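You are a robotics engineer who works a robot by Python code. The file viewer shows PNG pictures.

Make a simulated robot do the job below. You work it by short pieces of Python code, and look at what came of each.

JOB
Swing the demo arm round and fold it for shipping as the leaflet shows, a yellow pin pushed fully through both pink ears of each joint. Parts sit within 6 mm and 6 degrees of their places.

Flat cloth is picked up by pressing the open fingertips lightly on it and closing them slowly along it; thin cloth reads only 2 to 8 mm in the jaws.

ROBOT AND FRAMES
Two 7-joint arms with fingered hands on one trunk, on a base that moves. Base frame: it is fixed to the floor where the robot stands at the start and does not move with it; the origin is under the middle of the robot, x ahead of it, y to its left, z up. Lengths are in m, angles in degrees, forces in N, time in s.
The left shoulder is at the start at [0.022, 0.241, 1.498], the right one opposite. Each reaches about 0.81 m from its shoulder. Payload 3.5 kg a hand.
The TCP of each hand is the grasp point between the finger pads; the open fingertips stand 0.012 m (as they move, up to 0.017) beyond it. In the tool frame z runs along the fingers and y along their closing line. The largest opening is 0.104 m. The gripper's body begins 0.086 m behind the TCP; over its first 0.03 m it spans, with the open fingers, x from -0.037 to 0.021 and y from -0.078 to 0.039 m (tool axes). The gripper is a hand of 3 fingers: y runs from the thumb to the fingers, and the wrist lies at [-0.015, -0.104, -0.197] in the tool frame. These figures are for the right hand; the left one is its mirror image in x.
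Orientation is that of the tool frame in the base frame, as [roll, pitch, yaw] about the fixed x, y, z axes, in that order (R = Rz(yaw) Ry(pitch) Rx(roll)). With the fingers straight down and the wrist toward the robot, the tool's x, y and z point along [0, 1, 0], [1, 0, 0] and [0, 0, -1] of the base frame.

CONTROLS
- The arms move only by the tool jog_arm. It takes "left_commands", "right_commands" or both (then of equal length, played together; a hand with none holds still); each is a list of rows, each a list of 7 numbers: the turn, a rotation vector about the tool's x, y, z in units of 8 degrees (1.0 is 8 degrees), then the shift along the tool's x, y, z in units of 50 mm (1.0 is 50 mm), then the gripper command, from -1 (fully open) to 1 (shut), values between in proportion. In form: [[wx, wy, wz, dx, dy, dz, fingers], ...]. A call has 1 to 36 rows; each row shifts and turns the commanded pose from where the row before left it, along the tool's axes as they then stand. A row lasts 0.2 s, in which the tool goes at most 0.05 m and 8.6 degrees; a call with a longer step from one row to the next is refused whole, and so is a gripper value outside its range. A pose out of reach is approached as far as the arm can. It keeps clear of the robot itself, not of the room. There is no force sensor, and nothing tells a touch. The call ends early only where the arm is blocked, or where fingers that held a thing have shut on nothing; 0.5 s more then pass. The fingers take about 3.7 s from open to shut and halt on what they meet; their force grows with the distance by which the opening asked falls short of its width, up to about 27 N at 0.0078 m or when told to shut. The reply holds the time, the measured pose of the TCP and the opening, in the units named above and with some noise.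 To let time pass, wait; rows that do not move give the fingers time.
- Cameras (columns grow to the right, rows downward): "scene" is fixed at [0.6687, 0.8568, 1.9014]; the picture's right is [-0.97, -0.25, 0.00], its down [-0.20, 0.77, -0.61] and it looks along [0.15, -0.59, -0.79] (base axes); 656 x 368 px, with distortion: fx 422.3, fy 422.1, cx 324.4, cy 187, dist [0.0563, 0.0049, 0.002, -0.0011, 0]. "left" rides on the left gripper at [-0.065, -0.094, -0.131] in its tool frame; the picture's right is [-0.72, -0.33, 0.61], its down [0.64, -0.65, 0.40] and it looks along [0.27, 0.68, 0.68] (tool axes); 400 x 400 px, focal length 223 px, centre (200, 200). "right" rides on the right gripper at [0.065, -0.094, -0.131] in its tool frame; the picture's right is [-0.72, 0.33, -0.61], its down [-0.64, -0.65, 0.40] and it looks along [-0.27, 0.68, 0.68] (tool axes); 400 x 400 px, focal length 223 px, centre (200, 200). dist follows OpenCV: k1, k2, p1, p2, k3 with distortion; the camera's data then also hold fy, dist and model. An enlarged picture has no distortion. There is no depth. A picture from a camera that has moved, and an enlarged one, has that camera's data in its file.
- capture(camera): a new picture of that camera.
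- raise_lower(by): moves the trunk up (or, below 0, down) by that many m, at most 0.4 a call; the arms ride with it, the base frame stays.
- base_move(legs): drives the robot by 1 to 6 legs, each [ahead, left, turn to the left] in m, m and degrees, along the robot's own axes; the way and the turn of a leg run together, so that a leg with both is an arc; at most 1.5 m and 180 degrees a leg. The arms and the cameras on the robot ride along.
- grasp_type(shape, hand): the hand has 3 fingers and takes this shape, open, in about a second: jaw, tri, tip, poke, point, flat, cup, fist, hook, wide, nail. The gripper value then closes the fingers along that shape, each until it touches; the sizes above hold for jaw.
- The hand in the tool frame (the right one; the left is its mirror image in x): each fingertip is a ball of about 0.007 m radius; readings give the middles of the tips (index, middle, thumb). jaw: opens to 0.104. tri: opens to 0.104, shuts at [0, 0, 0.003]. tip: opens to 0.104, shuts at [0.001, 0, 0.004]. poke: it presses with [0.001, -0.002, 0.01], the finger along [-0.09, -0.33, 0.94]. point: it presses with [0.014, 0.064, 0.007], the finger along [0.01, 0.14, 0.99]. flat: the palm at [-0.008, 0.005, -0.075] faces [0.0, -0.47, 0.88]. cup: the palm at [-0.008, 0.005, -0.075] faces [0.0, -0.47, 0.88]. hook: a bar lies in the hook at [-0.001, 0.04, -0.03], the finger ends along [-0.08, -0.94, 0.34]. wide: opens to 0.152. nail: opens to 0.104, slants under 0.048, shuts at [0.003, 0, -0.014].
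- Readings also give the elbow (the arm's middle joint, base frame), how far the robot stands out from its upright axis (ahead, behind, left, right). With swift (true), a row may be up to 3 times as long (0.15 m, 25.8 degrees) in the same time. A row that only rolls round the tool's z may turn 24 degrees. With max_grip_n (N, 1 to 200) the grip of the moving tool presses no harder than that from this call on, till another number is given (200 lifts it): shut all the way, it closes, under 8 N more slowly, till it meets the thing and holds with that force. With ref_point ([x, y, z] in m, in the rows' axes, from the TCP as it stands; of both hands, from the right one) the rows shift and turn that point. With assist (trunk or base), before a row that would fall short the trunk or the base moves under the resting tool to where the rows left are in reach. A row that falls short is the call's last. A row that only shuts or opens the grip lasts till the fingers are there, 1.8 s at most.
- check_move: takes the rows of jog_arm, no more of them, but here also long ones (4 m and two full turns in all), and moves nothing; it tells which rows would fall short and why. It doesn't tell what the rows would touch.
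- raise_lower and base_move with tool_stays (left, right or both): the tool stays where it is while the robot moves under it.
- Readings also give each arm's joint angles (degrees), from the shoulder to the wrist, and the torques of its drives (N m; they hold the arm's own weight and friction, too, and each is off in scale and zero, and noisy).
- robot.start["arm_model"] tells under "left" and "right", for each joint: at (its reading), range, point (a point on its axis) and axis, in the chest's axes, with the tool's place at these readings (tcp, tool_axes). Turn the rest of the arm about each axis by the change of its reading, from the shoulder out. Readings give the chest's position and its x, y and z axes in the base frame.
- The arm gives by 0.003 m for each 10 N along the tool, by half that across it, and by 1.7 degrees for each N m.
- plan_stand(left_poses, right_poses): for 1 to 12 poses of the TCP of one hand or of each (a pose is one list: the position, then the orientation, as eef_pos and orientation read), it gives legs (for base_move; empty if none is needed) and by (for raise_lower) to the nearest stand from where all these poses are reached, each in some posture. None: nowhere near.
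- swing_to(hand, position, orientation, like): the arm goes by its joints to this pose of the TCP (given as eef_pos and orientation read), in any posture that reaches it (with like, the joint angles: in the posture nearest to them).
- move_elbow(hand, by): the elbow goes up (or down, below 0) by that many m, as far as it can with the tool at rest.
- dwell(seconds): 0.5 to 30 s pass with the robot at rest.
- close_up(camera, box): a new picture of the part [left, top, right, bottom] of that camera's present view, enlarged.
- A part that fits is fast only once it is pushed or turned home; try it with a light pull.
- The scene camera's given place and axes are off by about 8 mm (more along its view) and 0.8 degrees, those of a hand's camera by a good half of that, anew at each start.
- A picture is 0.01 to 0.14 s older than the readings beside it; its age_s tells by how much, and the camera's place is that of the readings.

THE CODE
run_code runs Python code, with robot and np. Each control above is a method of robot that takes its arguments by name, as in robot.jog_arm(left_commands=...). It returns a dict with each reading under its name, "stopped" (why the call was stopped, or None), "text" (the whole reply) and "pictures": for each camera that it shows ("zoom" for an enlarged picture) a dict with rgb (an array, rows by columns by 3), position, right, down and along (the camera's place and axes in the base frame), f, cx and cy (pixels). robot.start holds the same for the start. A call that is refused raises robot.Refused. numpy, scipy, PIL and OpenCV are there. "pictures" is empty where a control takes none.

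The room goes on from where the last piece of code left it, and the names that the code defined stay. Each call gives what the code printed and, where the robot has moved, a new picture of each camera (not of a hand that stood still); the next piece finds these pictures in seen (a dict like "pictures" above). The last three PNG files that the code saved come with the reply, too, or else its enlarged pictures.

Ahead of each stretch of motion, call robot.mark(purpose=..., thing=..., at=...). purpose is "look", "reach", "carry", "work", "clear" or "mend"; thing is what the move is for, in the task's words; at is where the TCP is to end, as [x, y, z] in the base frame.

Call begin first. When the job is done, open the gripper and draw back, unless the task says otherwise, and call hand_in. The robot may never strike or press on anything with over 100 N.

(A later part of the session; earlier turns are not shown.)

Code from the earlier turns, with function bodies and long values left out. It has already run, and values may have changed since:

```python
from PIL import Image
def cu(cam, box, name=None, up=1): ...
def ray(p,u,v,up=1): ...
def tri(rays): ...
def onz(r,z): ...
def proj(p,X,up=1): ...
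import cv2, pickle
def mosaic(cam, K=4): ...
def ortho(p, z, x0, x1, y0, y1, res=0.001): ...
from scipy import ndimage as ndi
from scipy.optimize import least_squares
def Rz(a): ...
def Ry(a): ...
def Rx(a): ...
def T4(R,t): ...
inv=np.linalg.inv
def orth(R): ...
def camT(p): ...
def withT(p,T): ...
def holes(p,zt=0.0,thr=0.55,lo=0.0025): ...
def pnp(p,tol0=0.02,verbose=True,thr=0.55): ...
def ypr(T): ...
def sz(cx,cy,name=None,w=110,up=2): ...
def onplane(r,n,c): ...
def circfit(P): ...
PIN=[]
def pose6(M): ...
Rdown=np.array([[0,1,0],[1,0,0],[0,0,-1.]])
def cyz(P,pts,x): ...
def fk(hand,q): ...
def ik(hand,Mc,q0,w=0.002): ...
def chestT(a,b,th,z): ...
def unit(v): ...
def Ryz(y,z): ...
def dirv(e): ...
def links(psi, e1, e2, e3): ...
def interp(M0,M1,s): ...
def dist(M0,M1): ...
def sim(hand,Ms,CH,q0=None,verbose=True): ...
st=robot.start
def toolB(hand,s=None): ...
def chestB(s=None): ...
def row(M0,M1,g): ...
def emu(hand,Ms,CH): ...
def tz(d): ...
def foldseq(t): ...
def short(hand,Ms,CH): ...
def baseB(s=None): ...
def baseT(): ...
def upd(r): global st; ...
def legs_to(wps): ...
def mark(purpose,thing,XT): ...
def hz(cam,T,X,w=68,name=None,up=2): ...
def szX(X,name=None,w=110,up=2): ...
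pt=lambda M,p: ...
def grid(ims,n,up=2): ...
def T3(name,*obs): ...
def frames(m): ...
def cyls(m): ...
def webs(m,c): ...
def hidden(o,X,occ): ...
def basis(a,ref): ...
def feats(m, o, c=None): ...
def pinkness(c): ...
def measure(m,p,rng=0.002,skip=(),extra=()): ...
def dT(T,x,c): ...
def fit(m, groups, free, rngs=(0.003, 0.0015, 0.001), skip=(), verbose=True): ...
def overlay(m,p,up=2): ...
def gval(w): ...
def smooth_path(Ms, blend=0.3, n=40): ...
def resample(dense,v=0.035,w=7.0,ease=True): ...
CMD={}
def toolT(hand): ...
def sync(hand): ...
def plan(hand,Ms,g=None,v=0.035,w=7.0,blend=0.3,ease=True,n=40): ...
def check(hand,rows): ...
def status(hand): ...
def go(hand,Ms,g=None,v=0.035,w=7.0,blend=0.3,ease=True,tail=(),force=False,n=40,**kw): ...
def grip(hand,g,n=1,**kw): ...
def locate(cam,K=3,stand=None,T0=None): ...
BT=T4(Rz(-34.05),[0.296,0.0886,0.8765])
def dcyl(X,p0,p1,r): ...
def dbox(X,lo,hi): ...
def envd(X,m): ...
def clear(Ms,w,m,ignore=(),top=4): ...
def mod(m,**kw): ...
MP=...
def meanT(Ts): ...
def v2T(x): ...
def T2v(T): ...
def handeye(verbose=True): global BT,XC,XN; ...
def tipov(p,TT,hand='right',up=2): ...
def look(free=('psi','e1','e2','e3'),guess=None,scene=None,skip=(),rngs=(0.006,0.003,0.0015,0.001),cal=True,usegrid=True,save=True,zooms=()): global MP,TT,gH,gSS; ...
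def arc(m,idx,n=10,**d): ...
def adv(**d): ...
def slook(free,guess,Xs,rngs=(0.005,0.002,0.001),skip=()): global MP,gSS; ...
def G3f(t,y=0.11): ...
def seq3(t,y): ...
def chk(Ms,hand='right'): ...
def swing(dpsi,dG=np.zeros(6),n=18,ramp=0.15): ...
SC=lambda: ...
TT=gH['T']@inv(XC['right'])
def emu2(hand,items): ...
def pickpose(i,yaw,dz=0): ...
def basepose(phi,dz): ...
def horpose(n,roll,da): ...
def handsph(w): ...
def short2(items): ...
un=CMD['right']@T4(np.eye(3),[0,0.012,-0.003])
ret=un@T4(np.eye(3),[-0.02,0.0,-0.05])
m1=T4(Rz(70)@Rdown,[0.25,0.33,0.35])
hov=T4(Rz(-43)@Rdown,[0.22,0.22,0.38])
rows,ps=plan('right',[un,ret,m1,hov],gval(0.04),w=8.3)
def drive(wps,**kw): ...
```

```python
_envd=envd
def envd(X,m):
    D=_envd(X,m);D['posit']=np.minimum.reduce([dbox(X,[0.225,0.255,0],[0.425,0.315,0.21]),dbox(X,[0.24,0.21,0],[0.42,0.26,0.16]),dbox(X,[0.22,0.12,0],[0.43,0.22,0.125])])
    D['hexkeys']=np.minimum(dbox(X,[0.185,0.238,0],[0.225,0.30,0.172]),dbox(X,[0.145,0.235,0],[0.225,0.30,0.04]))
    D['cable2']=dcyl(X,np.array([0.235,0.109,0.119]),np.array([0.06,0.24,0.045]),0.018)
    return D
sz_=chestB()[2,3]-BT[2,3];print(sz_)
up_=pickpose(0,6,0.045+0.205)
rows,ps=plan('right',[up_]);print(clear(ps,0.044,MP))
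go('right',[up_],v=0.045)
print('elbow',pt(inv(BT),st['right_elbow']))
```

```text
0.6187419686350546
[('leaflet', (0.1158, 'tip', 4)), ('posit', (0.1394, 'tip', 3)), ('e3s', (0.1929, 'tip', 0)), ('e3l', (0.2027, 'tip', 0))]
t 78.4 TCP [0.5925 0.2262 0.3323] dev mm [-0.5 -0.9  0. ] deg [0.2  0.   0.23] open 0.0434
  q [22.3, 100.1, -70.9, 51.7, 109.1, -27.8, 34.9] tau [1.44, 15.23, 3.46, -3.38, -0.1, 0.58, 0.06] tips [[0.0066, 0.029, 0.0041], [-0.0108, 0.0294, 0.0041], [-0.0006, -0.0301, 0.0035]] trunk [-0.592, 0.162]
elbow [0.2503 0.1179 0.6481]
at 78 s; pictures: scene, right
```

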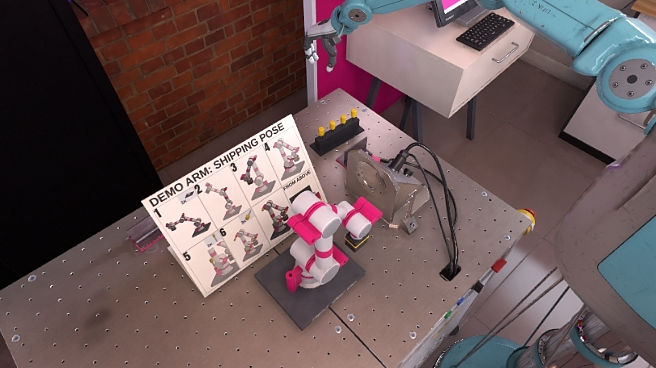

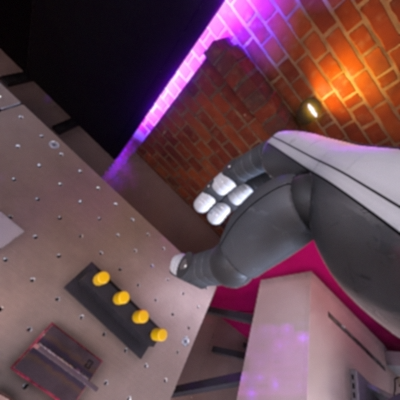

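```python
def lift(by,**kw):
    r=upd(robot.raise_lower(by=by,**kw));sync('right');sync('left');status('right');print('chest',ypr(inv(BT)@chestB()));return r
lift(-0.195)
def camloc():
    global TT,gH
    mo=mosaic('right',3);T0=inv(BT)@meanT([toolB('right'),camT(mo)@inv(XN['right'])])@XC['right']
    q=withT(mo,T0);h=holes(q,thr=0.7);Gd=np.round(h[:,2:4]/0.05)*0.05
    ok=(np.linalg.norm(h[:,2:4]-Gd,axis=1)<0.008)&(Gd[:,0]>-0.01)&(Gd[:,0]<0.76)&(Gd[:,1]>-0.01)&(Gd[:,1]<1.16)
    gH=dict(pics=[q],T=T0.copy(),free=True,grid=dict(q,G=np.c_[Gd[ok],np.zeros(ok.sum())],uv=h[ok,:2]),gs=0.7,prior=(0.003,0.3))
    fit(MP,[gH],[],rngs=(0.003,0.001),verbose=False);TT=gH['T']@inv(XC['right'])
    print('holes',ok.sum(),'tool by cam vs cmd',T2v(inv(CMD['right'])@TT).round(2),' vs reading',T2v(inv(toolT('right'))@TT).round(2))
camloc()
pS=szX(PIN[1]+[0,0.02,0.01]);pH=hz('right',gH['T'],PIN[0]+[0,0,-0.015],w=100)
Image.fromarray(tipov(pS,TT)).save('a.png');Image.fromarray(tipov(pH,TT)).save('b.png')
print(proj(pS,PIN[0],2),proj(pH,PIN[0],2))
```

```text
t 81.4 TCP [0.5939 0.2255 0.138 ] dev mm [0. 0. 0.] deg [ 0. -0.  0.] open 0.0434
  q [32.6, 102.2, -79.6, 53.3, 111.8, -26.0, 32.3] tau [0.59, 13.51, 3.03, -3.96, -0.02, 0.58, 0.05] tips [[0.0066, 0.029, 0.0041], [-0.0108, 0.0294, 0.0041], [-0.0006, -0.0301, 0.0035]] trunk [-0.397, 0.357]
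chest (array([ 0.  ,  3.63, 81.1 ]), array([-0.2863,  0.2045,  0.4229]))
holes 37 tool by cam vs cmd [-0.07  0.16 -0.08  1.41  0.65 -1.09]  vs reading [-0.07  0.16 -0.08  1.41  0.65 -1.09]
[[586.0734 437.9721]] [[464.872  373.0167]]
at 81 s; pictures: scene, right, left, a.png, b.png
```

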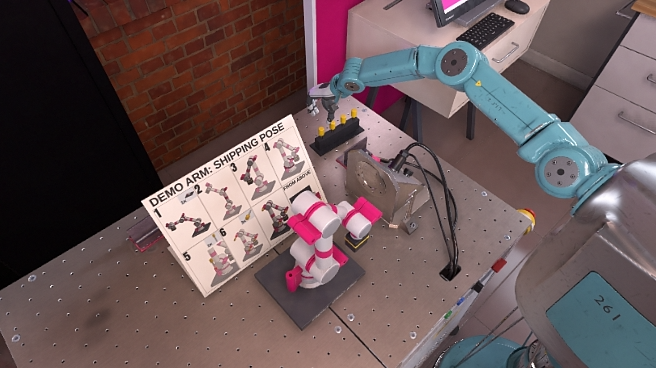

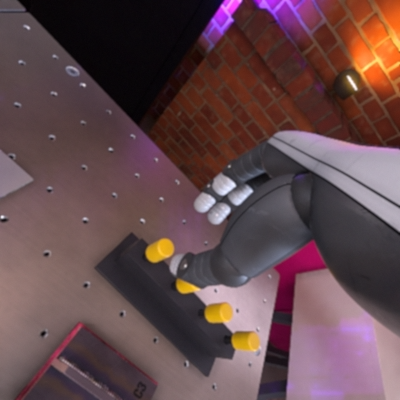

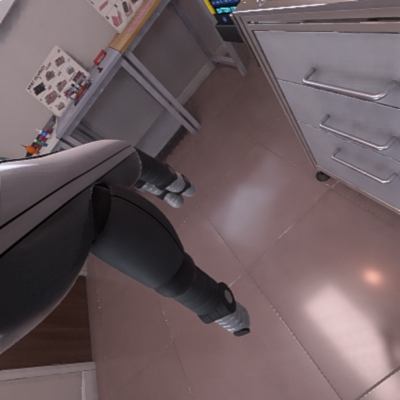

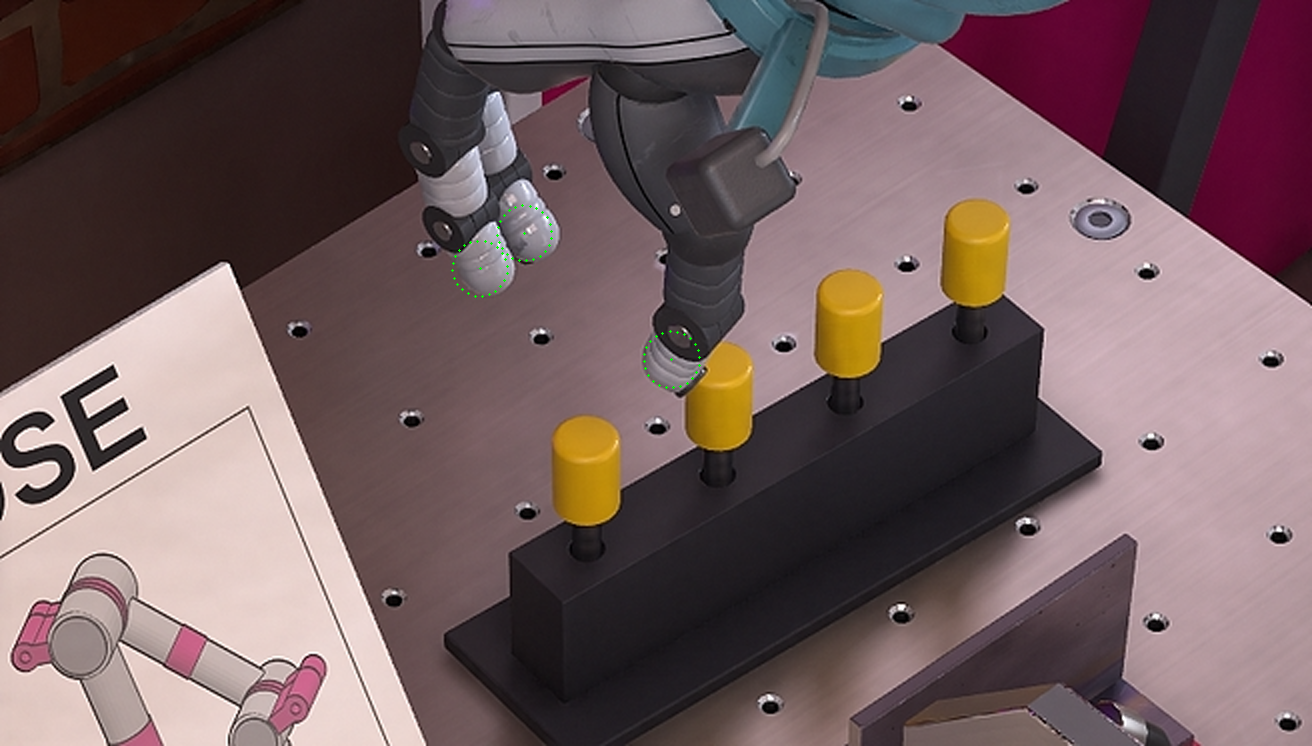

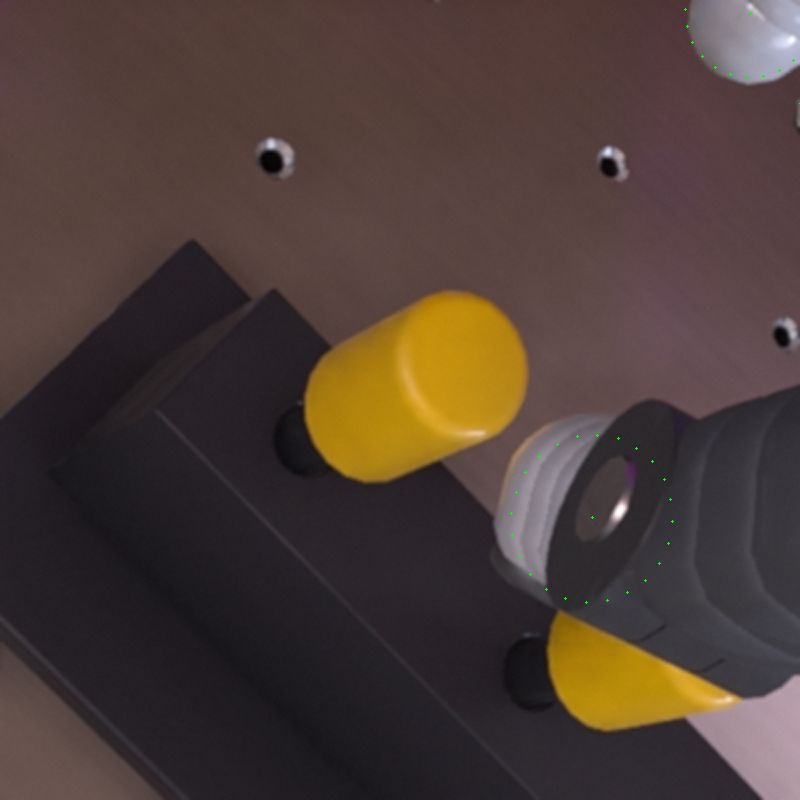

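```python
x,e=tri([ray(pS,586,437,2),ray(pH,466,366,2)]);print(x,e,PIN[0])
CMD['right']=TT.copy()
def gripose(top,yaw,dz=0,depth=0.005): return T4(Rz(yaw)@Rdown,top)@T4(np.eye(3),[0.0018,-0.001,depth-dz])
gp=gripose(x,6)
go('right',[gp@tz(-0.02),gp],[gval(0.038),gval(0.034)],v=0.015)
grip('right',1,max_grip_n=15)
camloc()
pS=szX(x);pH=hz('right',gH['T'],x+[0,0,-0.02],w=100)
Image.fromarray(tipov(pS,TT)).save('a.png');Image.fromarray(tipov(pH,TT)).save('b.png')
```

```text
[0.5931 0.2274 0.0906] [0.0003, 0.0003] [0.5934 0.2268 0.0894]
t 83.0 TCP [0.5922 0.2274 0.0839] dev mm [-1.7  0.1  1.7] deg [ 0.1  -0.1   0.23] open 0.0333
  q [31.9, 95.1, -85.0, 48.0, 116.2, -20.6, 31.0] tau [1.05, 14.32, 2.86, -3.6, -0.09, 0.62, 0.08] tips [[0.0058, 0.0239, 0.0039], [-0.0109, 0.0238, 0.0048], [-0.0001, -0.0252, 0.0028]] trunk [-0.397, 0.357]
t 84.8 TCP [0.592  0.2272 0.084 ] dev mm [-1.9 -0.2  1.6] deg [-0.   -0.1  -0.17] open 0.0076
  q [32.0, 95.2, -85.3, 48.3, 116.9, -20.2, 30.0] tau [1.65, 14.05, 2.63, -3.86, -0.02, 0.46, 0.05] tips [[0.0075, 0.0103, 0.0039], [-0.0105, 0.0117, 0.0046], [0.0014, -0.0135, 0.0036]] trunk [-0.397, 0.357]
holes 31 tool by cam vs cmd [ 0.    0.01 -0.37 -1.08 -0.44  0.85]  vs reading [ 0.    0.11 -0.2   0.79 -0.27 -0.76]
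at 85 s; pictures: scene, right, a.png, b.png
```

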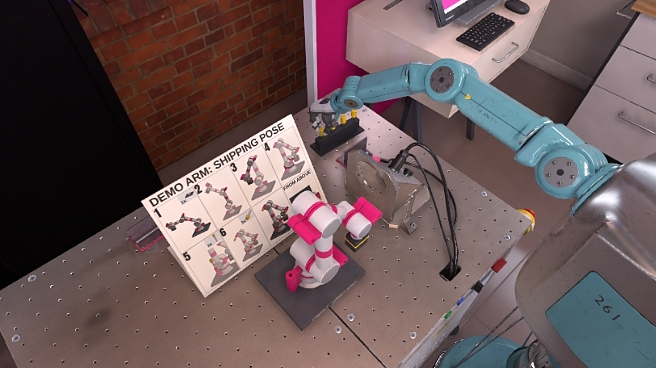

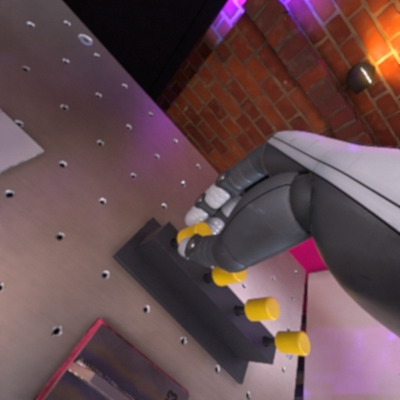

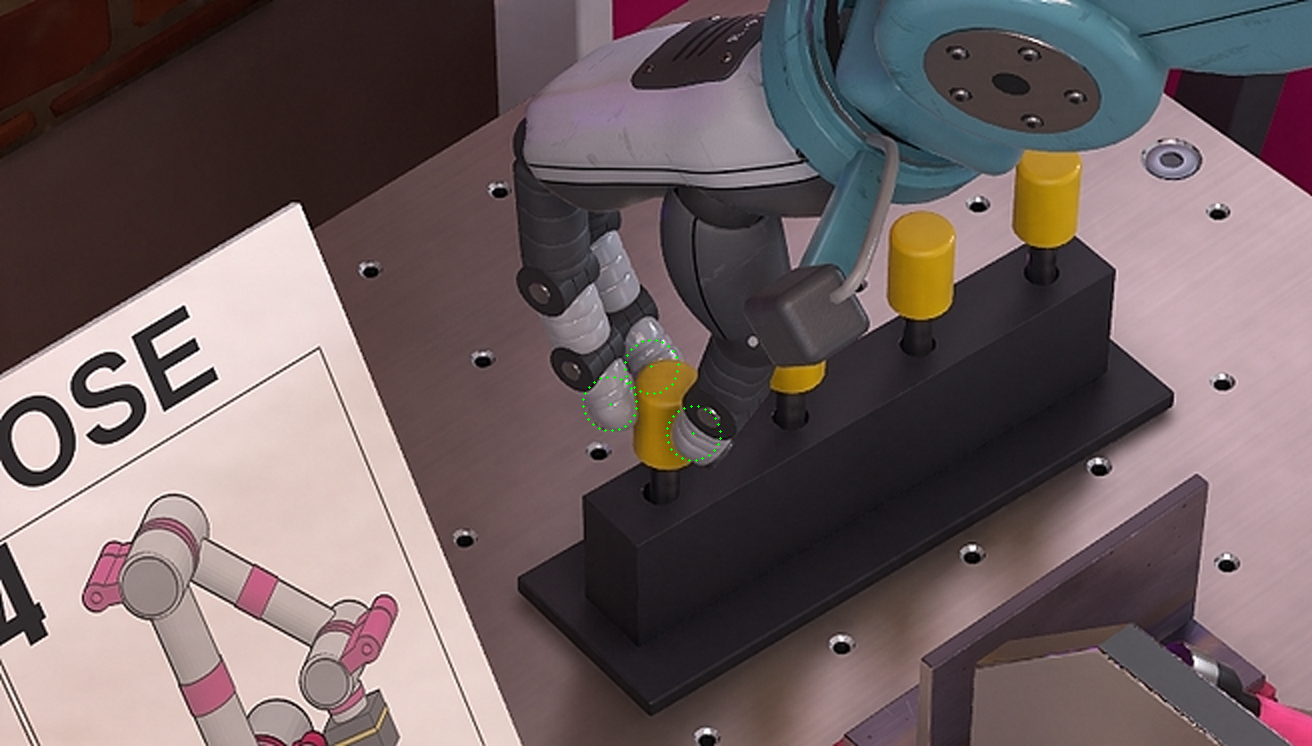

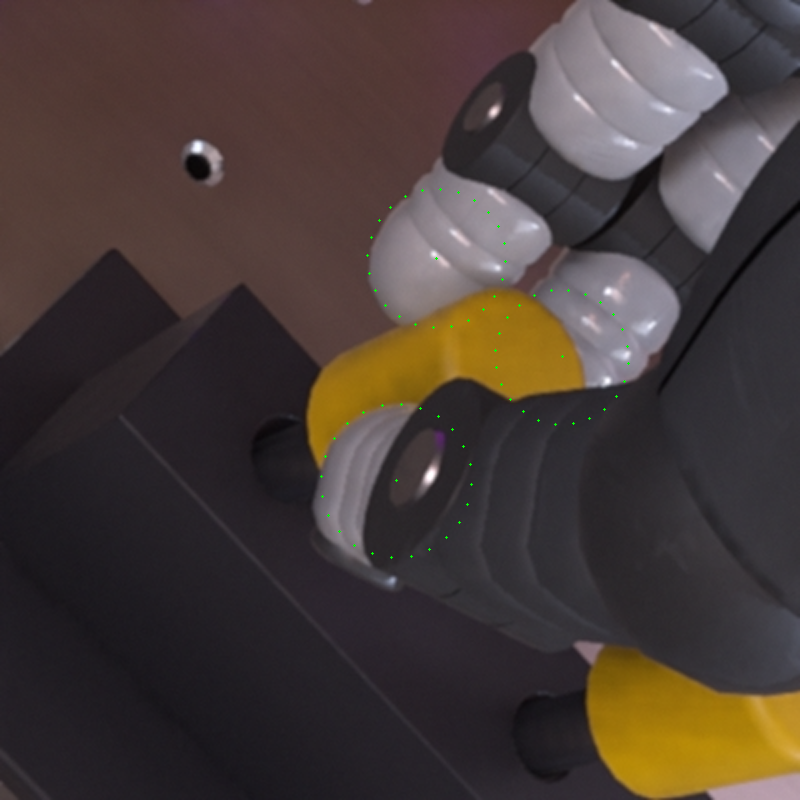

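```python
CMD['right']=TT.copy()
mark('carry','yellow pin (base joint)',basepose(75,0.045))
u_=CMD['right'].copy();u_[:3,3]+=[0.0005,0.0008,0.075]
go('right',[u_],v=0.016)
camloc()
pS=szX(pt(TT,[0,0,0.04]));pH=hz('right',gH['T'],pt(TT,[0,0,0.035]),w=68)
Image.fromarray(tipov(pS,TT)).save('a.png');Image.fromarray(tipov(pH,TT)).save('b.png')
```

```text
t 86.6 TCP [0.5929 0.2275 0.1587] dev mm [-1.4  0.6  1.1] deg [-0.   -0.01  0.2 ] open 0.0071
  q [32.3, 105.0, -77.2, 56.0, 110.2, -27.9, 32.9] tau [1.56, 14.69, 3.14, -3.55, 0.01, 0.53, -0.01] tips [[0.0075, 0.0103, 0.0039], [-0.0105, 0.0117, 0.0046], [-0.0002, -0.0139, 0.0034]] trunk [-0.397, 0.357]
holes 39 tool by cam vs cmd [ 0.01 -0.01  0.05  0.76  0.3  -0.02]  vs reading [ 0.01 -0.   -0.15  2.14 -0.33 -1.08]
at 87 s; pictures: scene, right, a.png, b.png
```

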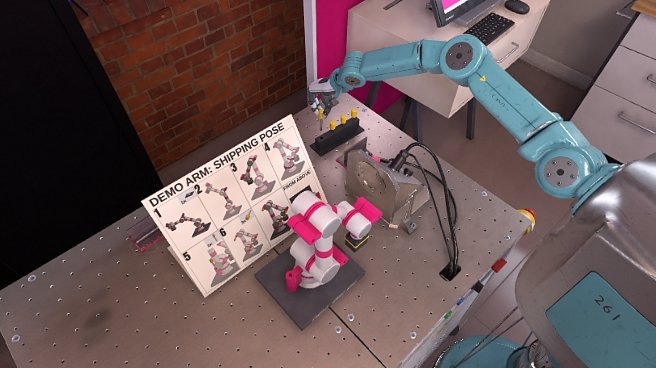

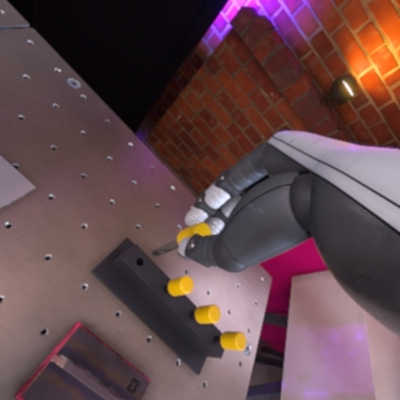

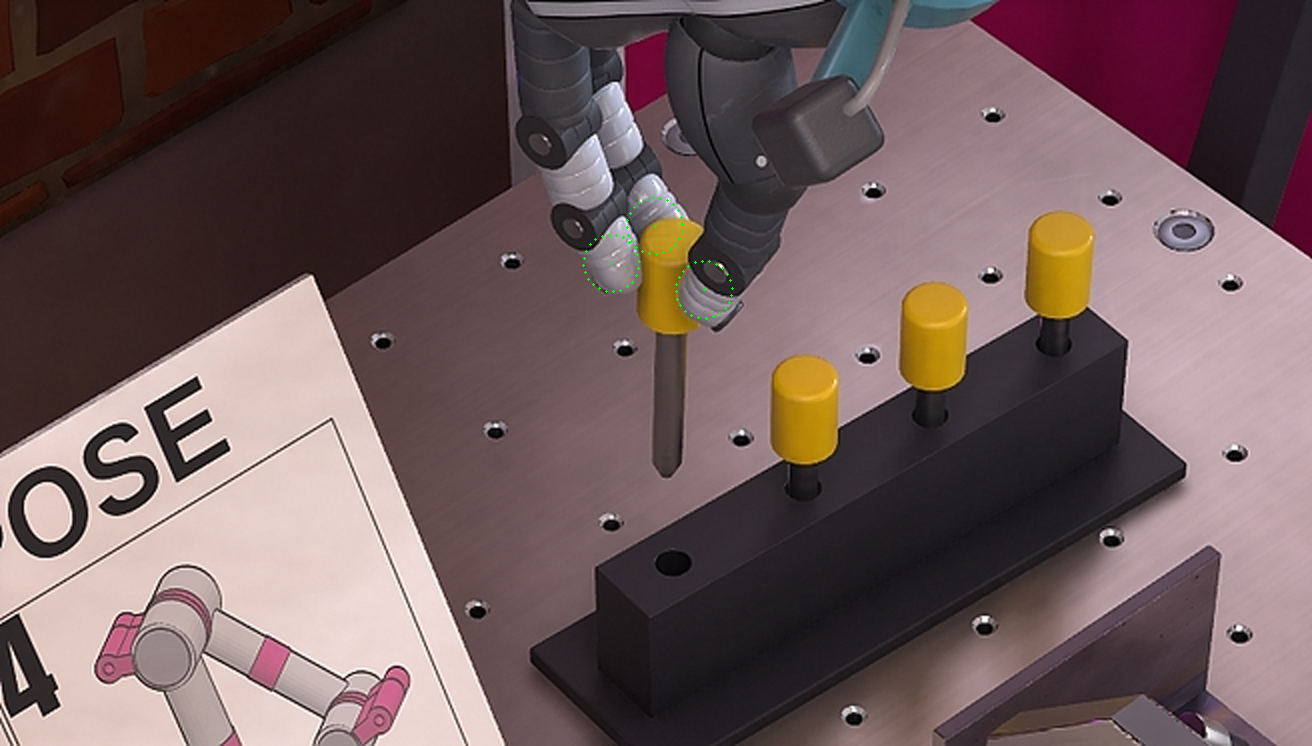

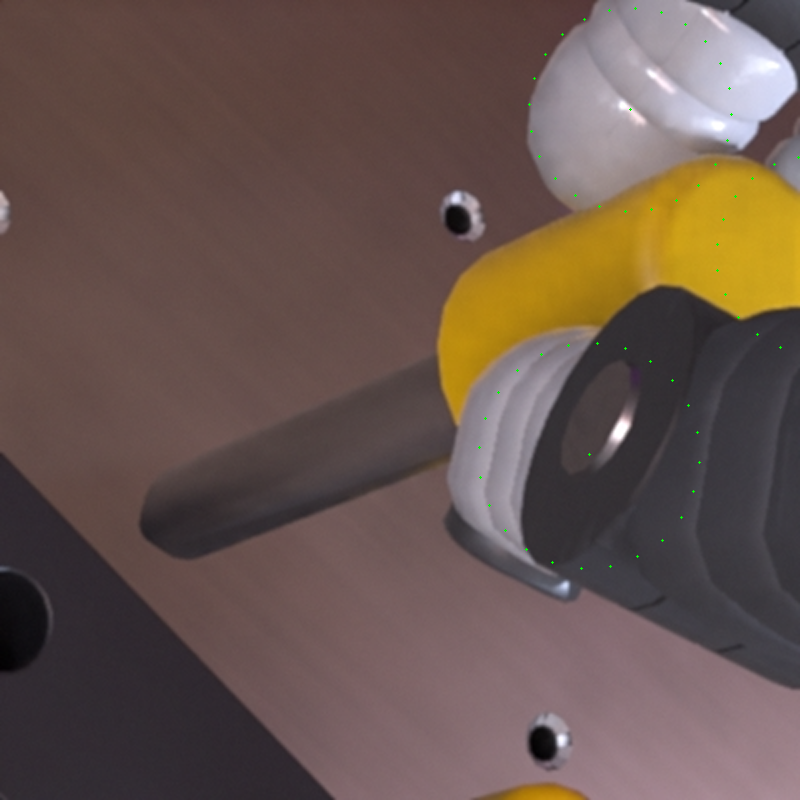

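```python
from scipy.spatial import ConvexHull
PD=dict(R=0.009,H=0.026,rs=0.004,L=0.084,c=0.005,rt=0.0015)
def pinhulls(pp,pd,p,Ttool,Lvis=None):
    top=pt(Ttool,pp[:3]);a=Ttool[:3,:3]@unit([pp[3],pp[4],1]);u,v=basis(a,np.array([0.31,0.57,0.2]))
    th=np.linspace(0,2*np.pi,48,endpoint=False);C_=np.outer(np.cos(th),u)+np.outer(np.sin(th),v)
    R_,H_=pd['R'],pd['H'];out=[]
    for prof in ([(0,R_-.0017),(.0005,R_-.0005),(.0017,R_),(H_-.0017,R_),(H_-.0005,R_-.0005),(H_,R_-.0017)],[(H_,pd['rs']),(pd['L']-pd['c'],pd['rs']),(pd['L'],pd['rt'])]):
        uv=proj(p,np.vstack([top+a*s+C_*r for s,r in prof]));h=ConvexHull(uv);out.append((uv[h.vertices],h.equations))
    return out
def sdist(eq,P_): return (P_@eq[:,:2].T+eq[:,2]).max(1)
def yellow(c): return (c[...,1]-c[...,2])/(c[...,1]+c[...,2]+15)
def pinobs(pp,pd,p,Ttool,rng,smax=1):
    hs=pinhulls(pp,pd,p,Ttool);im=p['rgb'].astype(np.float32);Hh,W=im.shape[:2];obs=[]
    top=pt(Ttool,pp[:3]);a=Ttool[:3,:3]@unit([pp[3],pp[4],1]);pxm=p['f']/((top+a*0.04-p['position'])@p['along'])
    e0,e1=proj(p,[top,top+a*min(smax,0.1)])
    for k_,(V,eq) in enumerate(hs):
        V=np.vstack([V,V[:1]]);cl=np.r_[0,np.cumsum(np.linalg.norm(np.diff(V,axis=0),axis=1))]
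        for s0 in np.linspace(0,cl[-1],90,endpoint=False):
            j=min(np.searchsorted(cl,s0,side='right')-1,len(V)-2);t=unit(V[j+1]-V[j]);x0=V[j]+t*(s0-cl[j]);n=np.array([t[1],-t[0]])
            if k_==1 and (sdist(hs[0][1],x0[None])[0]<0.001*pxm or (x0-e1)@(e1-e0)>0): continue
            Rg=max(2,rng*pxm);s=np.arange(-Rg-2.5,Rg+2.51,0.25);q=x0+s[:,None]*n-0.5
            if q.min()<0 or q[:,0].max()>W-1 or q[:,1].max()>Hh-1: continue
            cc=np.stack([ndi.map_coordinates(im[...,c_],[q[:,1],q[:,0]],order=1) for c_ in range(3)],1)
            g=np.linalg.norm(ndi.gaussian_filter1d(cc,3,axis=0,order=1,mode='nearest'),axis=1)*4
            if k_==0: g=g*(ndi.gaussian_filter1d(yellow(cc),3,order=1,mode='nearest')<0)
            j=10+np.argmax(g[10:-10])
            if j<=10 or j>=len(s)-11 or g[j]<3: continue
            if k_==0 and not(yellow(cc[j-10])>0.4 and yellow(cc[j+10])<0.25): continue
            if k_==1 and pinkness(cc[j-10])>0.45 and pinkness(cc[j+10])<0.3: continue
            obs.append((k_,*(x0+s[j]*n),pxm))
    return np.array(obs).reshape(-1,4)
def pinfit(pp,pics,Ttool,freed=(),rngs=(0.003,0.0015,0.0007),prior=(3,3,3,60,60),smax=1,verbose=True):
    global PD
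    pp=np.array(pp,float);p0=pp.copy();pd=dict(PD)
    for rng in rngs:
        OB=[pinobs(pp,pd,p,Ttool,rng,smax) for p in pics]
        def un(x): return pp+x[:5]*1e-3,mod(pd,**{k_:pd[k_]+v*1e-3 for k_,v in zip(freed,x[5:])})
        def f(x):
            a,b=un(x);rs=[(a-p0)*1e3/np.array(prior),x[5:]*0.3]
            for p,o in zip(pics,OB):
                hs=pinhulls(a,b,p,Ttool)
                for k_ in (0,1):
                    oo=o[o[:,0]==k_]
                    if len(oo): rs.append(sdist(hs[k_][1],oo[:,1:3])/np.sqrt(0.3**2+(0.0001*oo[:,3])**2))
            return np.concatenate(rs)
        s=least_squares(f,np.zeros(5+len(freed)),loss='cauchy',f_scale=2 if rng>0.002 else 1,diff_step=None,max_nfev=40);pp,pd=un(s.x)
    if freed: PD=pd
    if verbose:
        Cv=np.linalg.pinv(s.jac.T@s.jac);Jt=np.zeros((3,len(s.x)));Jt[:,:3]=np.eye(3);Jt[0,3]=Jt[1,4]=0.084
        print('pin n',[len(o) for o in OB],'res',np.median(abs(s.fun)).round(2),'top mm',(pp[:3]*1e3).round(2),'tilt deg',np.degrees(pp[3:]).round(2),'tip mm',(pintip(pp)*1e3).round(2),'sd tip',np.sqrt(np.diag(Jt@Cv@Jt.T)).round(2))
        if freed: print({k_:round(v*1e3,2) for k_,v in pd.items()})
    return pp
def pintip(pp): return pp[:3]+unit([pp[3],pp[4],1])*PD['L']
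def pinov(pp,p,Ttool,up=2,im=None):
    if im is None: im=cv2.resize(p['rgb'],None,fx=up,fy=up,interpolation=cv2.INTER_CUBIC)
    for V,eq in pinhulls(pp,PD,p,Ttool):
        V=np.vstack([V,V[:1]])*up;cl=np.r_[0,np.cumsum(np.linalg.norm(np.diff(V,axis=0),axis=1))]
        for s in np.arange(0,cl[-1],9): cv2.circle(im,(int((np.interp(s,cl,V[:,0])-.5)*16),int((np.interp(s,cl,V[:,1])-.5)*16)),18,(0,255,255),-1,cv2.LINE_AA,4)
    return im
pH2=hz('right',gH['T'],pt(TT,[0,0,0.01]),w=68)
PP=pinfit([-0.002,0,-0.006,0,0],[pS,pH,pH2],TT,freed=('R','H','rs','L','c','rt'),rngs=(0.003,0.002,0.001,0.0007))
Image.fromarray(np.hstack([pinov(PP,pS,TT,4)[300:1100,1000:1700],pinov(PP,pH,TT)])).save('a.png')
```

```text
pin n [117, 67, 68] res 0.64 top mm [-1.14 -2.6  -7.01] tilt deg [ 2.67 -0.37] tip mm [ 2.56 -3.11 72.61] sd tip [0.21 0.24 0.3 ]
{'R': np.float64(8.75), 'H': np.float64(24.29), 'rs': np.float64(3.75), 'L': np.float64(79.72), 'c': np.float64(4.19), 'rt': np.float64(1.67)}
at 87 s; pictures: a.png
```

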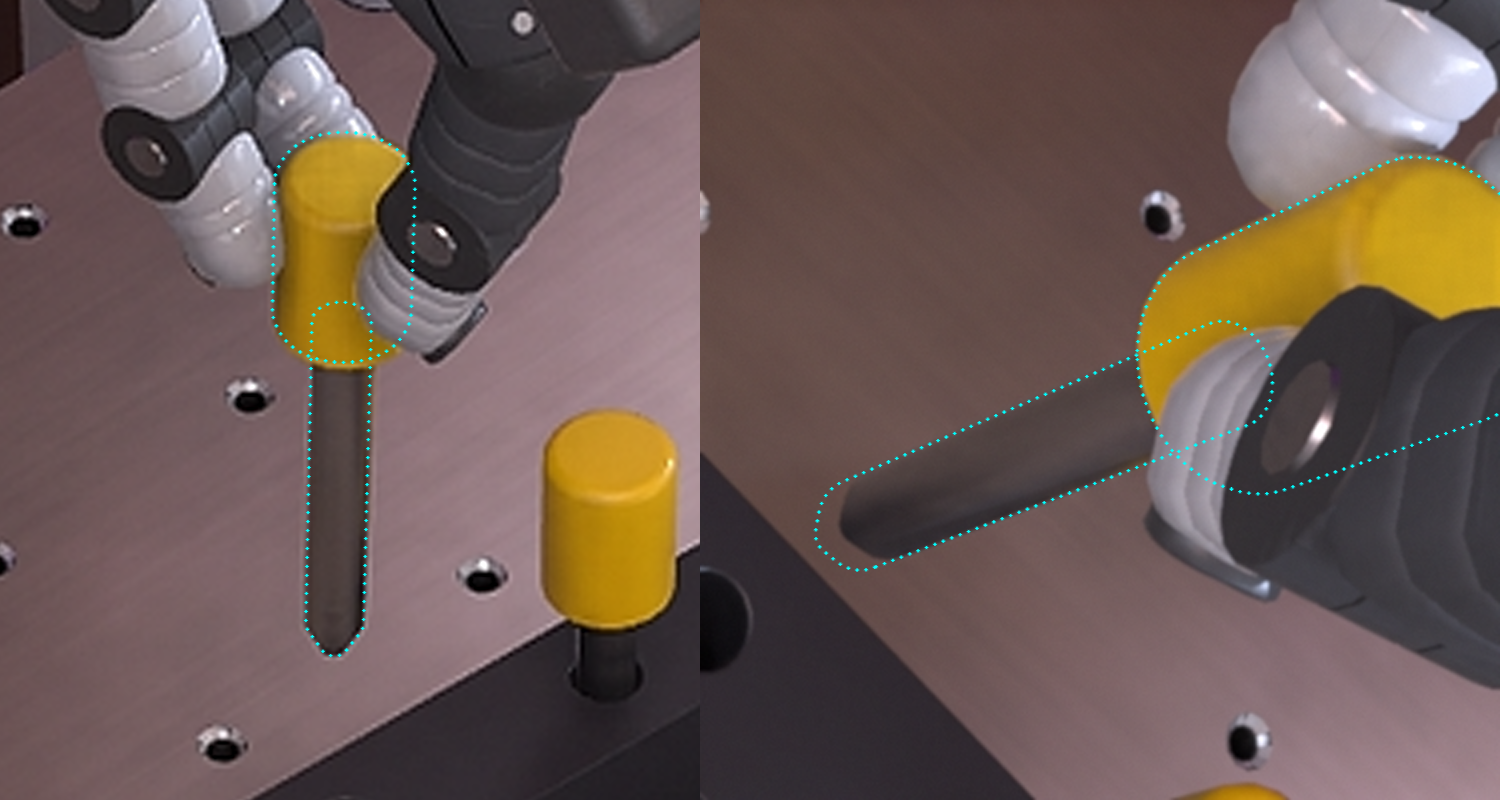

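```python
x,e=tri([ray(pS,667,472,2),ray(pH,158,523,2)]);tipT=pt(inv(TT),x);print(tipT,e)
def pp_from(top,tip): d=np.array(tip)-top;return np.r_[top,d[0]/d[2],d[1]/d[2]]
top=np.array([-0.0015,-0.002,-0.006]);PD.update(L=np.linalg.norm(tipT-top),R=0.009,H=0.025)
PP=pinfit(pp_from(top,tipT),[pS,pH,pH2],TT,freed=('R','H','rs','L','c','rt'),rngs=(0.002,0.002,0.001,0.0007))
Image.fromarray(np.hstack([pinov(PP,pS,TT,4)[300:1100,1000:1700],pinov(PP,pH,TT)])).save('a.png')
```

```text
[ 0.0002 -0.0003  0.0753] [0.0006, 0.0006]
pin n [107, 81, 73] res 0.66 top mm [-0.51 -3.38 -7.87] tilt deg [1.8  0.67] tip mm [ 2.05 -2.43 73.44] sd tip [0.21 0.27 0.28]
{'R': np.float64(8.66), 'H': np.float64(24.39), 'rs': np.float64(3.75), 'L': np.float64(81.35), 'c': np.float64(8.15), 'rt': np.float64(-0.0)}
at 87 s; pictures: a.png
```

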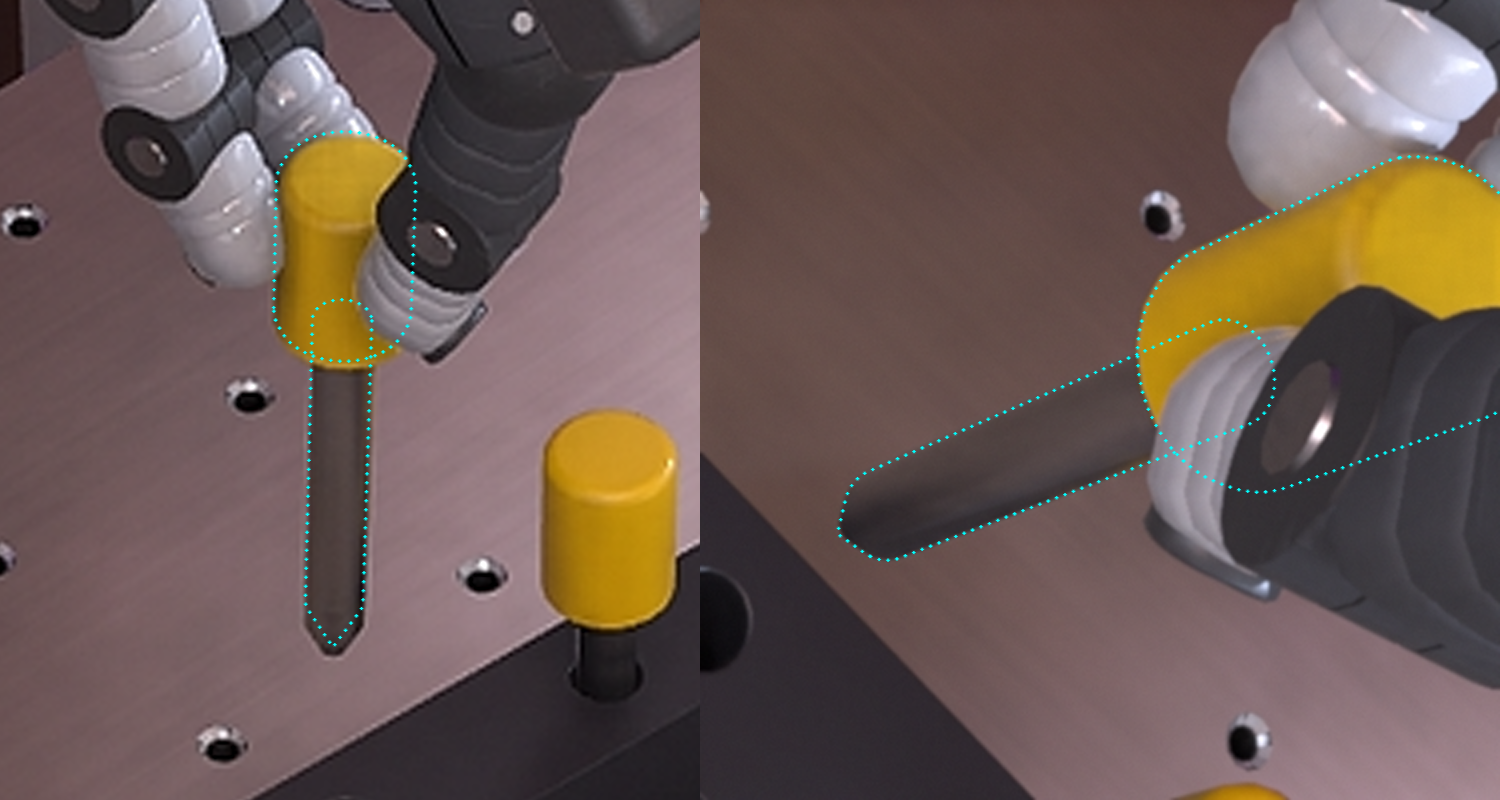

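```python
top=np.array([-0.0022,0.0,-0.005]);PD.update(L=0.082,R=0.009,H=0.025,c=0.006,rt=0.0012,rs=0.0039)
PP=pinfit(pp_from(top,[0,0,0.077]),[pS,pH,pH2],TT,freed=('R','H','rs','L','c','rt'),rngs=(0.002,0.001,0.0007),prior=(0.15,0.15,0.3,60,60))
Image.fromarray(np.hstack([pinov(PP,pS,TT,4)[300:1100,1000:1700],pinov(PP,pH,TT)])).save('a.png')
CMD['right']=TT.copy()
CHn=inv(BT)@chestB()
def chestS(a,b,th,z):
    lo=0.6187-z;return T4(Rz(th),[a,b,z])@T4(Ry(0.35+lo/0.195*3.3),[0.002+lo/0.195*0.023,0,0])
bt=baseT()
for z in (0.423,0.52,0.60):
  for th in (40,60,80):
    out=[]
    for b0 in (0.65,0.72,0.8,0.9):
        CH=chestS(-0.32,b0,th,z);C1=chestS(*bt,z)
        a1=T4(Rz(5)@Rdown,[0.45,0.2,0.33]);a2=T4(Rz(0)@Rdown,[0.10,0.52,0.33])
        app=basepose(75,0.075);app[1,3]+=0.07
        out.append(short2([(a1,C1),(a2,C1),(app,CH),(basepose(75,0.07),CH),(basepose(75,0.04),CH),(basepose(75,0.01)@T4(Rx(-25),[0,0,0]),CH)])[:45])
    print(z,th,out)
print((basepose(75,0.01)@T4(Rx(-25),[0,0,0]))[:3,2])
```

```text
pin n [117, 71, 72] res 0.65 top mm [-1.34 -2.22 -6.65] tilt deg [ 2.98 -0.89] tip mm [ 2.73 -3.44 71.63] sd tip [0.24 0.29 0.32]
{'R': np.float64(8.76), 'H': np.float64(24.2), 'rs': np.float64(3.75), 'L': np.float64(78.39), 'c': np.float64(8.33), 'rt': np.float64(2.3)}
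0.423 40 [' row 6 (row 6: joint 1, 2 at its end (1 is at', ' row 6 (row 6: joint 1, 2 at its end (1 is at', 'ok', 'ok']
0.423 60 ['ok', 'ok', 'ok', 'ok']
0.423 80 ['ok', 'ok', ' row 3 (row 3: joint 4 at its end (1 is at th', ' row 3, 4, 5, 6 (row 3: joint 4 at its end (1']
0.52 40 ['ok', 'ok', 'ok', 'ok']
0.52 60 ['ok', 'ok', 'ok', 'ok']
0.52 80 [' row 6 (row 6: joint 3, 7 at its end (1 is at', ' row 6 (row 6: joint 3, 7 at its end (1 is at', 'ok', ' row 3, 4, 5, 6 (row 3: joint 4 at its end (1']
0.6 40 ['ok', 'ok', 'ok', 'ok']
0.6 60 ['ok', 'ok', 'ok', 'ok']
0.6 80 [' row 3 (row 3: joint 7 at its end (1 is at th', ' row 6 (row 6: joint 3, 7 at its end (1 is at', ' row 6 (row 6: joint 2, 3 at its end (1 is at', ' row 6 (row 6: joint 2, 3 at its end (1 is at']
[ 0.1094 -0.4082 -0.9063]
at 87 s; pictures: scene, a.png
```

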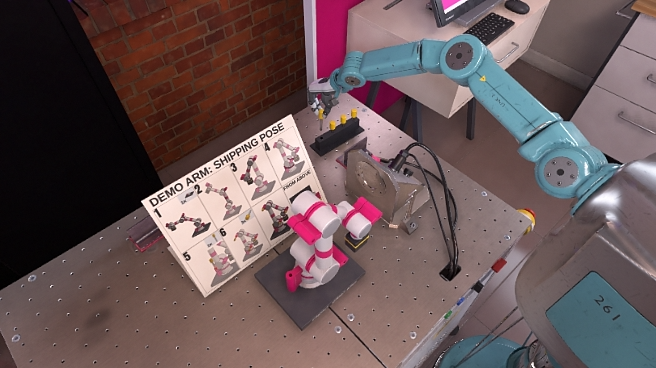

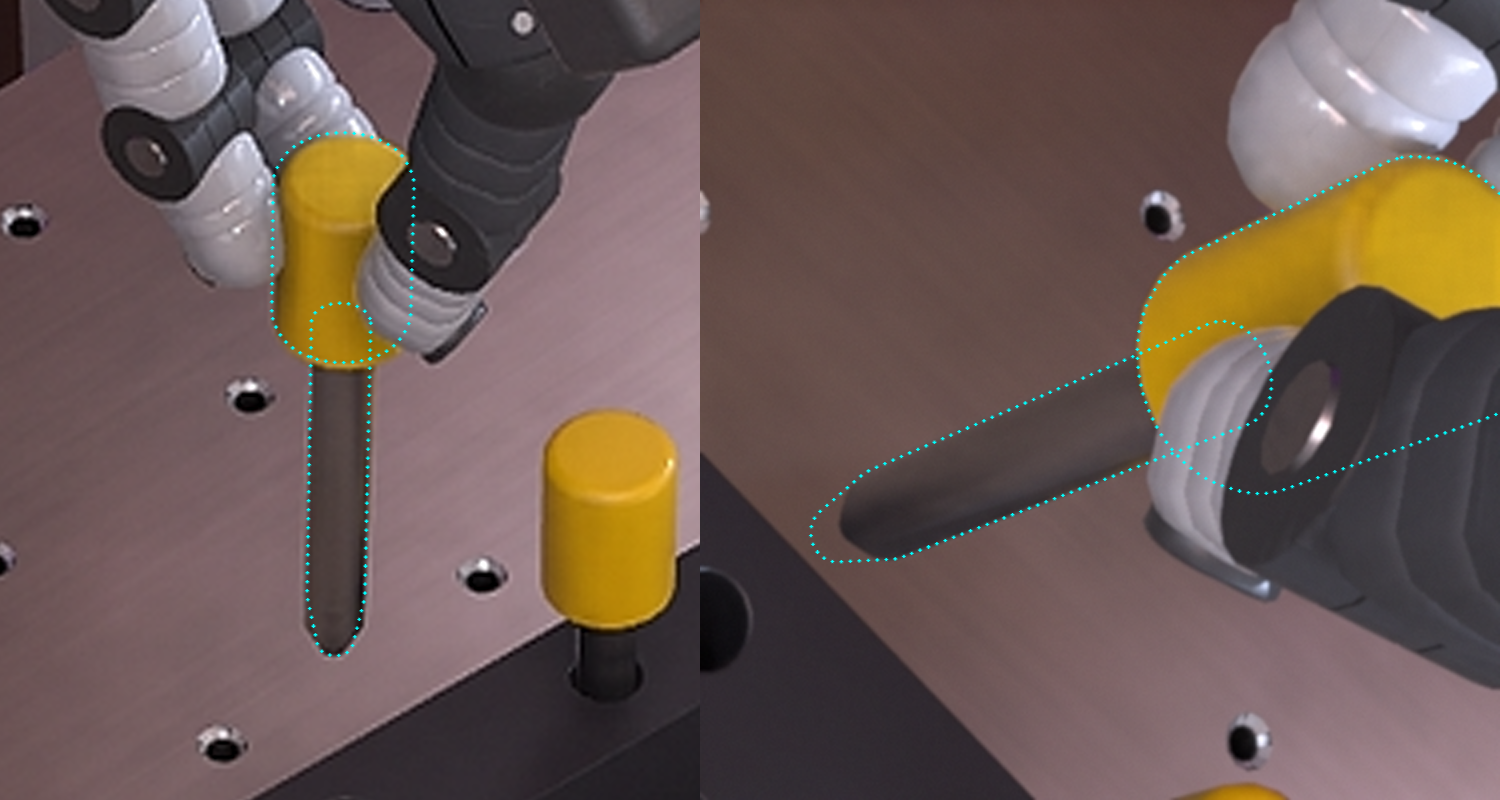

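```python
def pinfit(pp,pics,Ttool,freed=(),rngs=(0.003,0.0015,0.0007),prior=(1,1,1,60,60),smax=1,verbose=True,soff=0.3,p0=None):
    global PD
    pp=np.array(pp,float);p0=pp.copy() if p0 is None else np.array(p0,float);pd=dict(PD);off=np.zeros(2)
    def sh(p,off):
        if p['rgb'].shape[1]!=656: return p
        return dict(p,position=p['position']+1e-3*(off[0]*p['right']+off[1]*p['down']))
    for rng in rngs:
        OB=[pinobs(pp,pd,sh(p,off),Ttool,rng,smax) for p in pics];fs=3 if rng>0.0016 else 1.2
        def un(x): return pp+x[:5]*1e-3,mod(pd,**{k_:pd[k_]+v*1e-3 for k_,v in zip(freed,x[7:])}),off+x[5:7]
        def f(x):
            a,b,o_=un(x);rs=[]
            for p,o in zip(pics,OB):
                hs=pinhulls(a,b,sh(p,o_),Ttool)
                for k_ in (0,1):
                    oo=o[o[:,0]==k_]
                    if len(oo): rs.append(sdist(hs[k_][1],oo[:,1:3])/np.sqrt(0.3**2+(0.0001*oo[:,3])**2))
            r_=np.concatenate(rs);r_=np.sign(r_)*fs*np.sqrt(np.log1p((r_/fs)**2))*0.5
            return np.concatenate([r_,(a-p0)*1e3/np.array(prior),o_/soff,x[7:]*0.3])
        s=least_squares(f,np.zeros(7+len(freed)),max_nfev=40);pp,pd,off=un(s.x)
    if freed: PD=pd
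    if verbose:
        Cv=np.linalg.pinv(s.jac.T@s.jac);Jt=np.zeros((3,len(s.x)));Jt[:,:3]=np.eye(3);Jt[0,3]=Jt[1,4]=0.084
        print('pin n',[len(o) for o in OB],'res',(2*np.median(abs(s.fun))).round(2),'top mm',(pp[:3]*1e3).round(2),'tilt deg',np.degrees(pp[3:]).round(2),'tip mm',(pintip(pp)*1e3).round(2),'sd tip',np.sqrt(np.diag(Jt@Cv@Jt.T)).round(2),'off',off.round(2))
        if freed: print({k_:round(float(v*1e3),2) for k_,v in pd.items()})
    return pp
PD.update(L=0.084,R=0.009,H=0.025,c=0.007,rt=0.001,rs=0.0039)
PP=pinfit(pp_from(np.array([-0.0022,-0.0008,-0.0045]),[0.0,0.0005,0.0795]),[pS,pH,pH2],TT,freed=('H','rs','L','c','rt'),rngs=(0.002,0.001,0.0007),prior=(0.7,0.7,1,60,60),soff=2,p0=[-0.0022,0.0003,-0.005,0,0])
Image.fromarray(np.hstack([pinov(PP,pS,TT,4)[300:1100,1000:1700],pinov(PP,pH,TT)])).save('a.png')
def basepath(w,n=12,cur=None):
    cur=baseT() if cur is None else np.array(cur);d=Rz(-cur[2])[:2,:2]@(np.array(w[:2])-cur[:2]);t=np.radians(w[2]-cur[2])+1e-9
    V=lambda t:np.array([[np.sin(t),-(1-np.cos(t))],[1-np.cos(t),np.sin(t)]])/t
    u=np.linalg.solve(V(t),d);M0=T4(Rz(cur[2]),[*cur[:2],0])
    return [M0@T4(Rz(np.degrees(t*s)),[*(V(t*s)@u*s),0])@inv(M0) for s in np.linspace(1e-6,1,n)]
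a1=T4(Rz(5)@Rdown,[0.50,0.21,0.32]);a2=T4(Rz(-10)@Rdown,[0.20,0.36,0.33])
for w in ((-0.44,0.95,50),(-0.44,0.9,55),(-0.40,0.95,45)):
    CH=chestS(*w,0.423);app=basepose(80,0.075);app[1,3]+=0.07
    items=[(a1,CHn),(a2,CHn),(app,CH),(basepose(80,0.07),CH),(basepose(80,0.04),CH),(basepose(80,0.01)@T4(Rx(-22),[0,0,0]),CH)]
    print(w,short2(items),clear([D@a2 for D in basepath(w)],0.018,MP,top=2))
    q=sim('right',[(str(i),CH@inv(C_)@M) for i,(M,C_) in enumerate(items)],CH,st['right_joint angles'])
```

```text
pin n [125, 83, 74] res 0.35 top mm [-2.24 -0.71 -4.26] tilt deg [1.28 1.42] tip mm [-0.41  1.32 77.59] sd tip [0.3  0.4  0.43] off [-1.18 -0.09]
{'R': 9.0, 'H': 24.94, 'rs': 3.88, 'L': 81.89, 'c': 4.83, 'rt': 1.73}
(-0.44, 0.95, 50) ok [('h2', (0.0319, 'fing', 4)), ('t1', (0.049, 'fing', 4))]
0          [ 32 138 -70  89 108 -37  44] err 0.000 0.0 elbow [-0.11  0.62  0.61] wrist [0.15 0.6  0.52]
1          [ 23 136 -14 141  96 -85 128] err 0.000 0.0 elbow [-0.09  0.66  0.63] wrist [-0.02  0.91  0.53]
2          [  4 106 -28  83  77 -84 124] err 0.000 0.0 elbow [0.01 0.66 0.49] wrist [0.24 0.78 0.38]
3          [ 10 110 -46  79  83 -71 117] err 0.000 0.0 elbow [0.   0.65 0.51] wrist [0.24 0.71 0.38]
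4          [  8 107 -46  78  81 -70 119] err 0.000 0.0 elbow [0.01 0.65 0.49] wrist [0.24 0.71 0.35]
5          [  9  89 -36  79  46 -95 130] err 0.000 0.0 elbow [0.02 0.66 0.4 ] wrist [0.23 0.78 0.26]
(-0.44, 0.9, 55) ok [('h2', (0.0247, 'fing', 4)), ('t1', (0.0421, 'fing', 4))]
0          [ 32 138 -70  89 108 -37  44] err 0.000 0.0 elbow [-0.09  0.6   0.61] wrist [0.18 0.6  0.52]
1          [ 23 136 -14 141  96 -85 128] err 0.000 0.0 elbow [-0.07  0.64  0.63] wrist [-0.01  0.9   0.53]
2          [  8 109 -36  87  81 -83 129] err 0.000 0.0 elbow [0.03 0.65 0.5 ] wrist [0.24 0.78 0.38]
3          [ 14 114 -53  84  86 -71 123] err 0.000 0.0 elbow [0.02 0.63 0.52] wrist [0.24 0.71 0.38]
4          [ 13 110 -53  83  83 -69 125] err 0.000 0.0 elbow [0.02 0.64 0.5 ] wrist [0.24 0.71 0.35]
5          [  9  93 -42  82  53 -95 137] err 0.000 0.0 elbow [0.04 0.64 0.42] wrist [0.23 0.78 0.26]
(-0.4, 0.95, 45) ok [('h2', (0.0308, 'fing', 5)), ('e2l', (0.0446, 'fing', 6))]
0          [ 32 138 -70  89 108 -37  44] err 0.000 0.0 elbow [-0.1   0.59  0.61] wrist [0.16 0.55 0.52]
1          [ 23 136 -14 141  96 -85 128] err 0.000 0.0 elbow [-0.08  0.63  0.63] wrist [0.02 0.87 0.53]
2          [ -7 109 -18  93  79 -84 131] err 0.000 0.0 elbow [0.04 0.64 0.51] wrist [0.24 0.78 0.38]
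3          [  2 114 -38  90  83 -72 125] err 0.000 0.0 elbow [0.02 0.63 0.53] wrist [0.24 0.71 0.38]
4          [  0 110 -36  88  79 -71 127] err 0.000 0.0 elbow [0.03 0.63 0.51] wrist [0.24 0.71 0.35]
5          [   4   84  -25   88   39 -104  130] err 0.000 0.0 elbow [0.03 0.62 0.38] wrist [0.23 0.78 0.26]
at 87 s; pictures: scene, a.png
```

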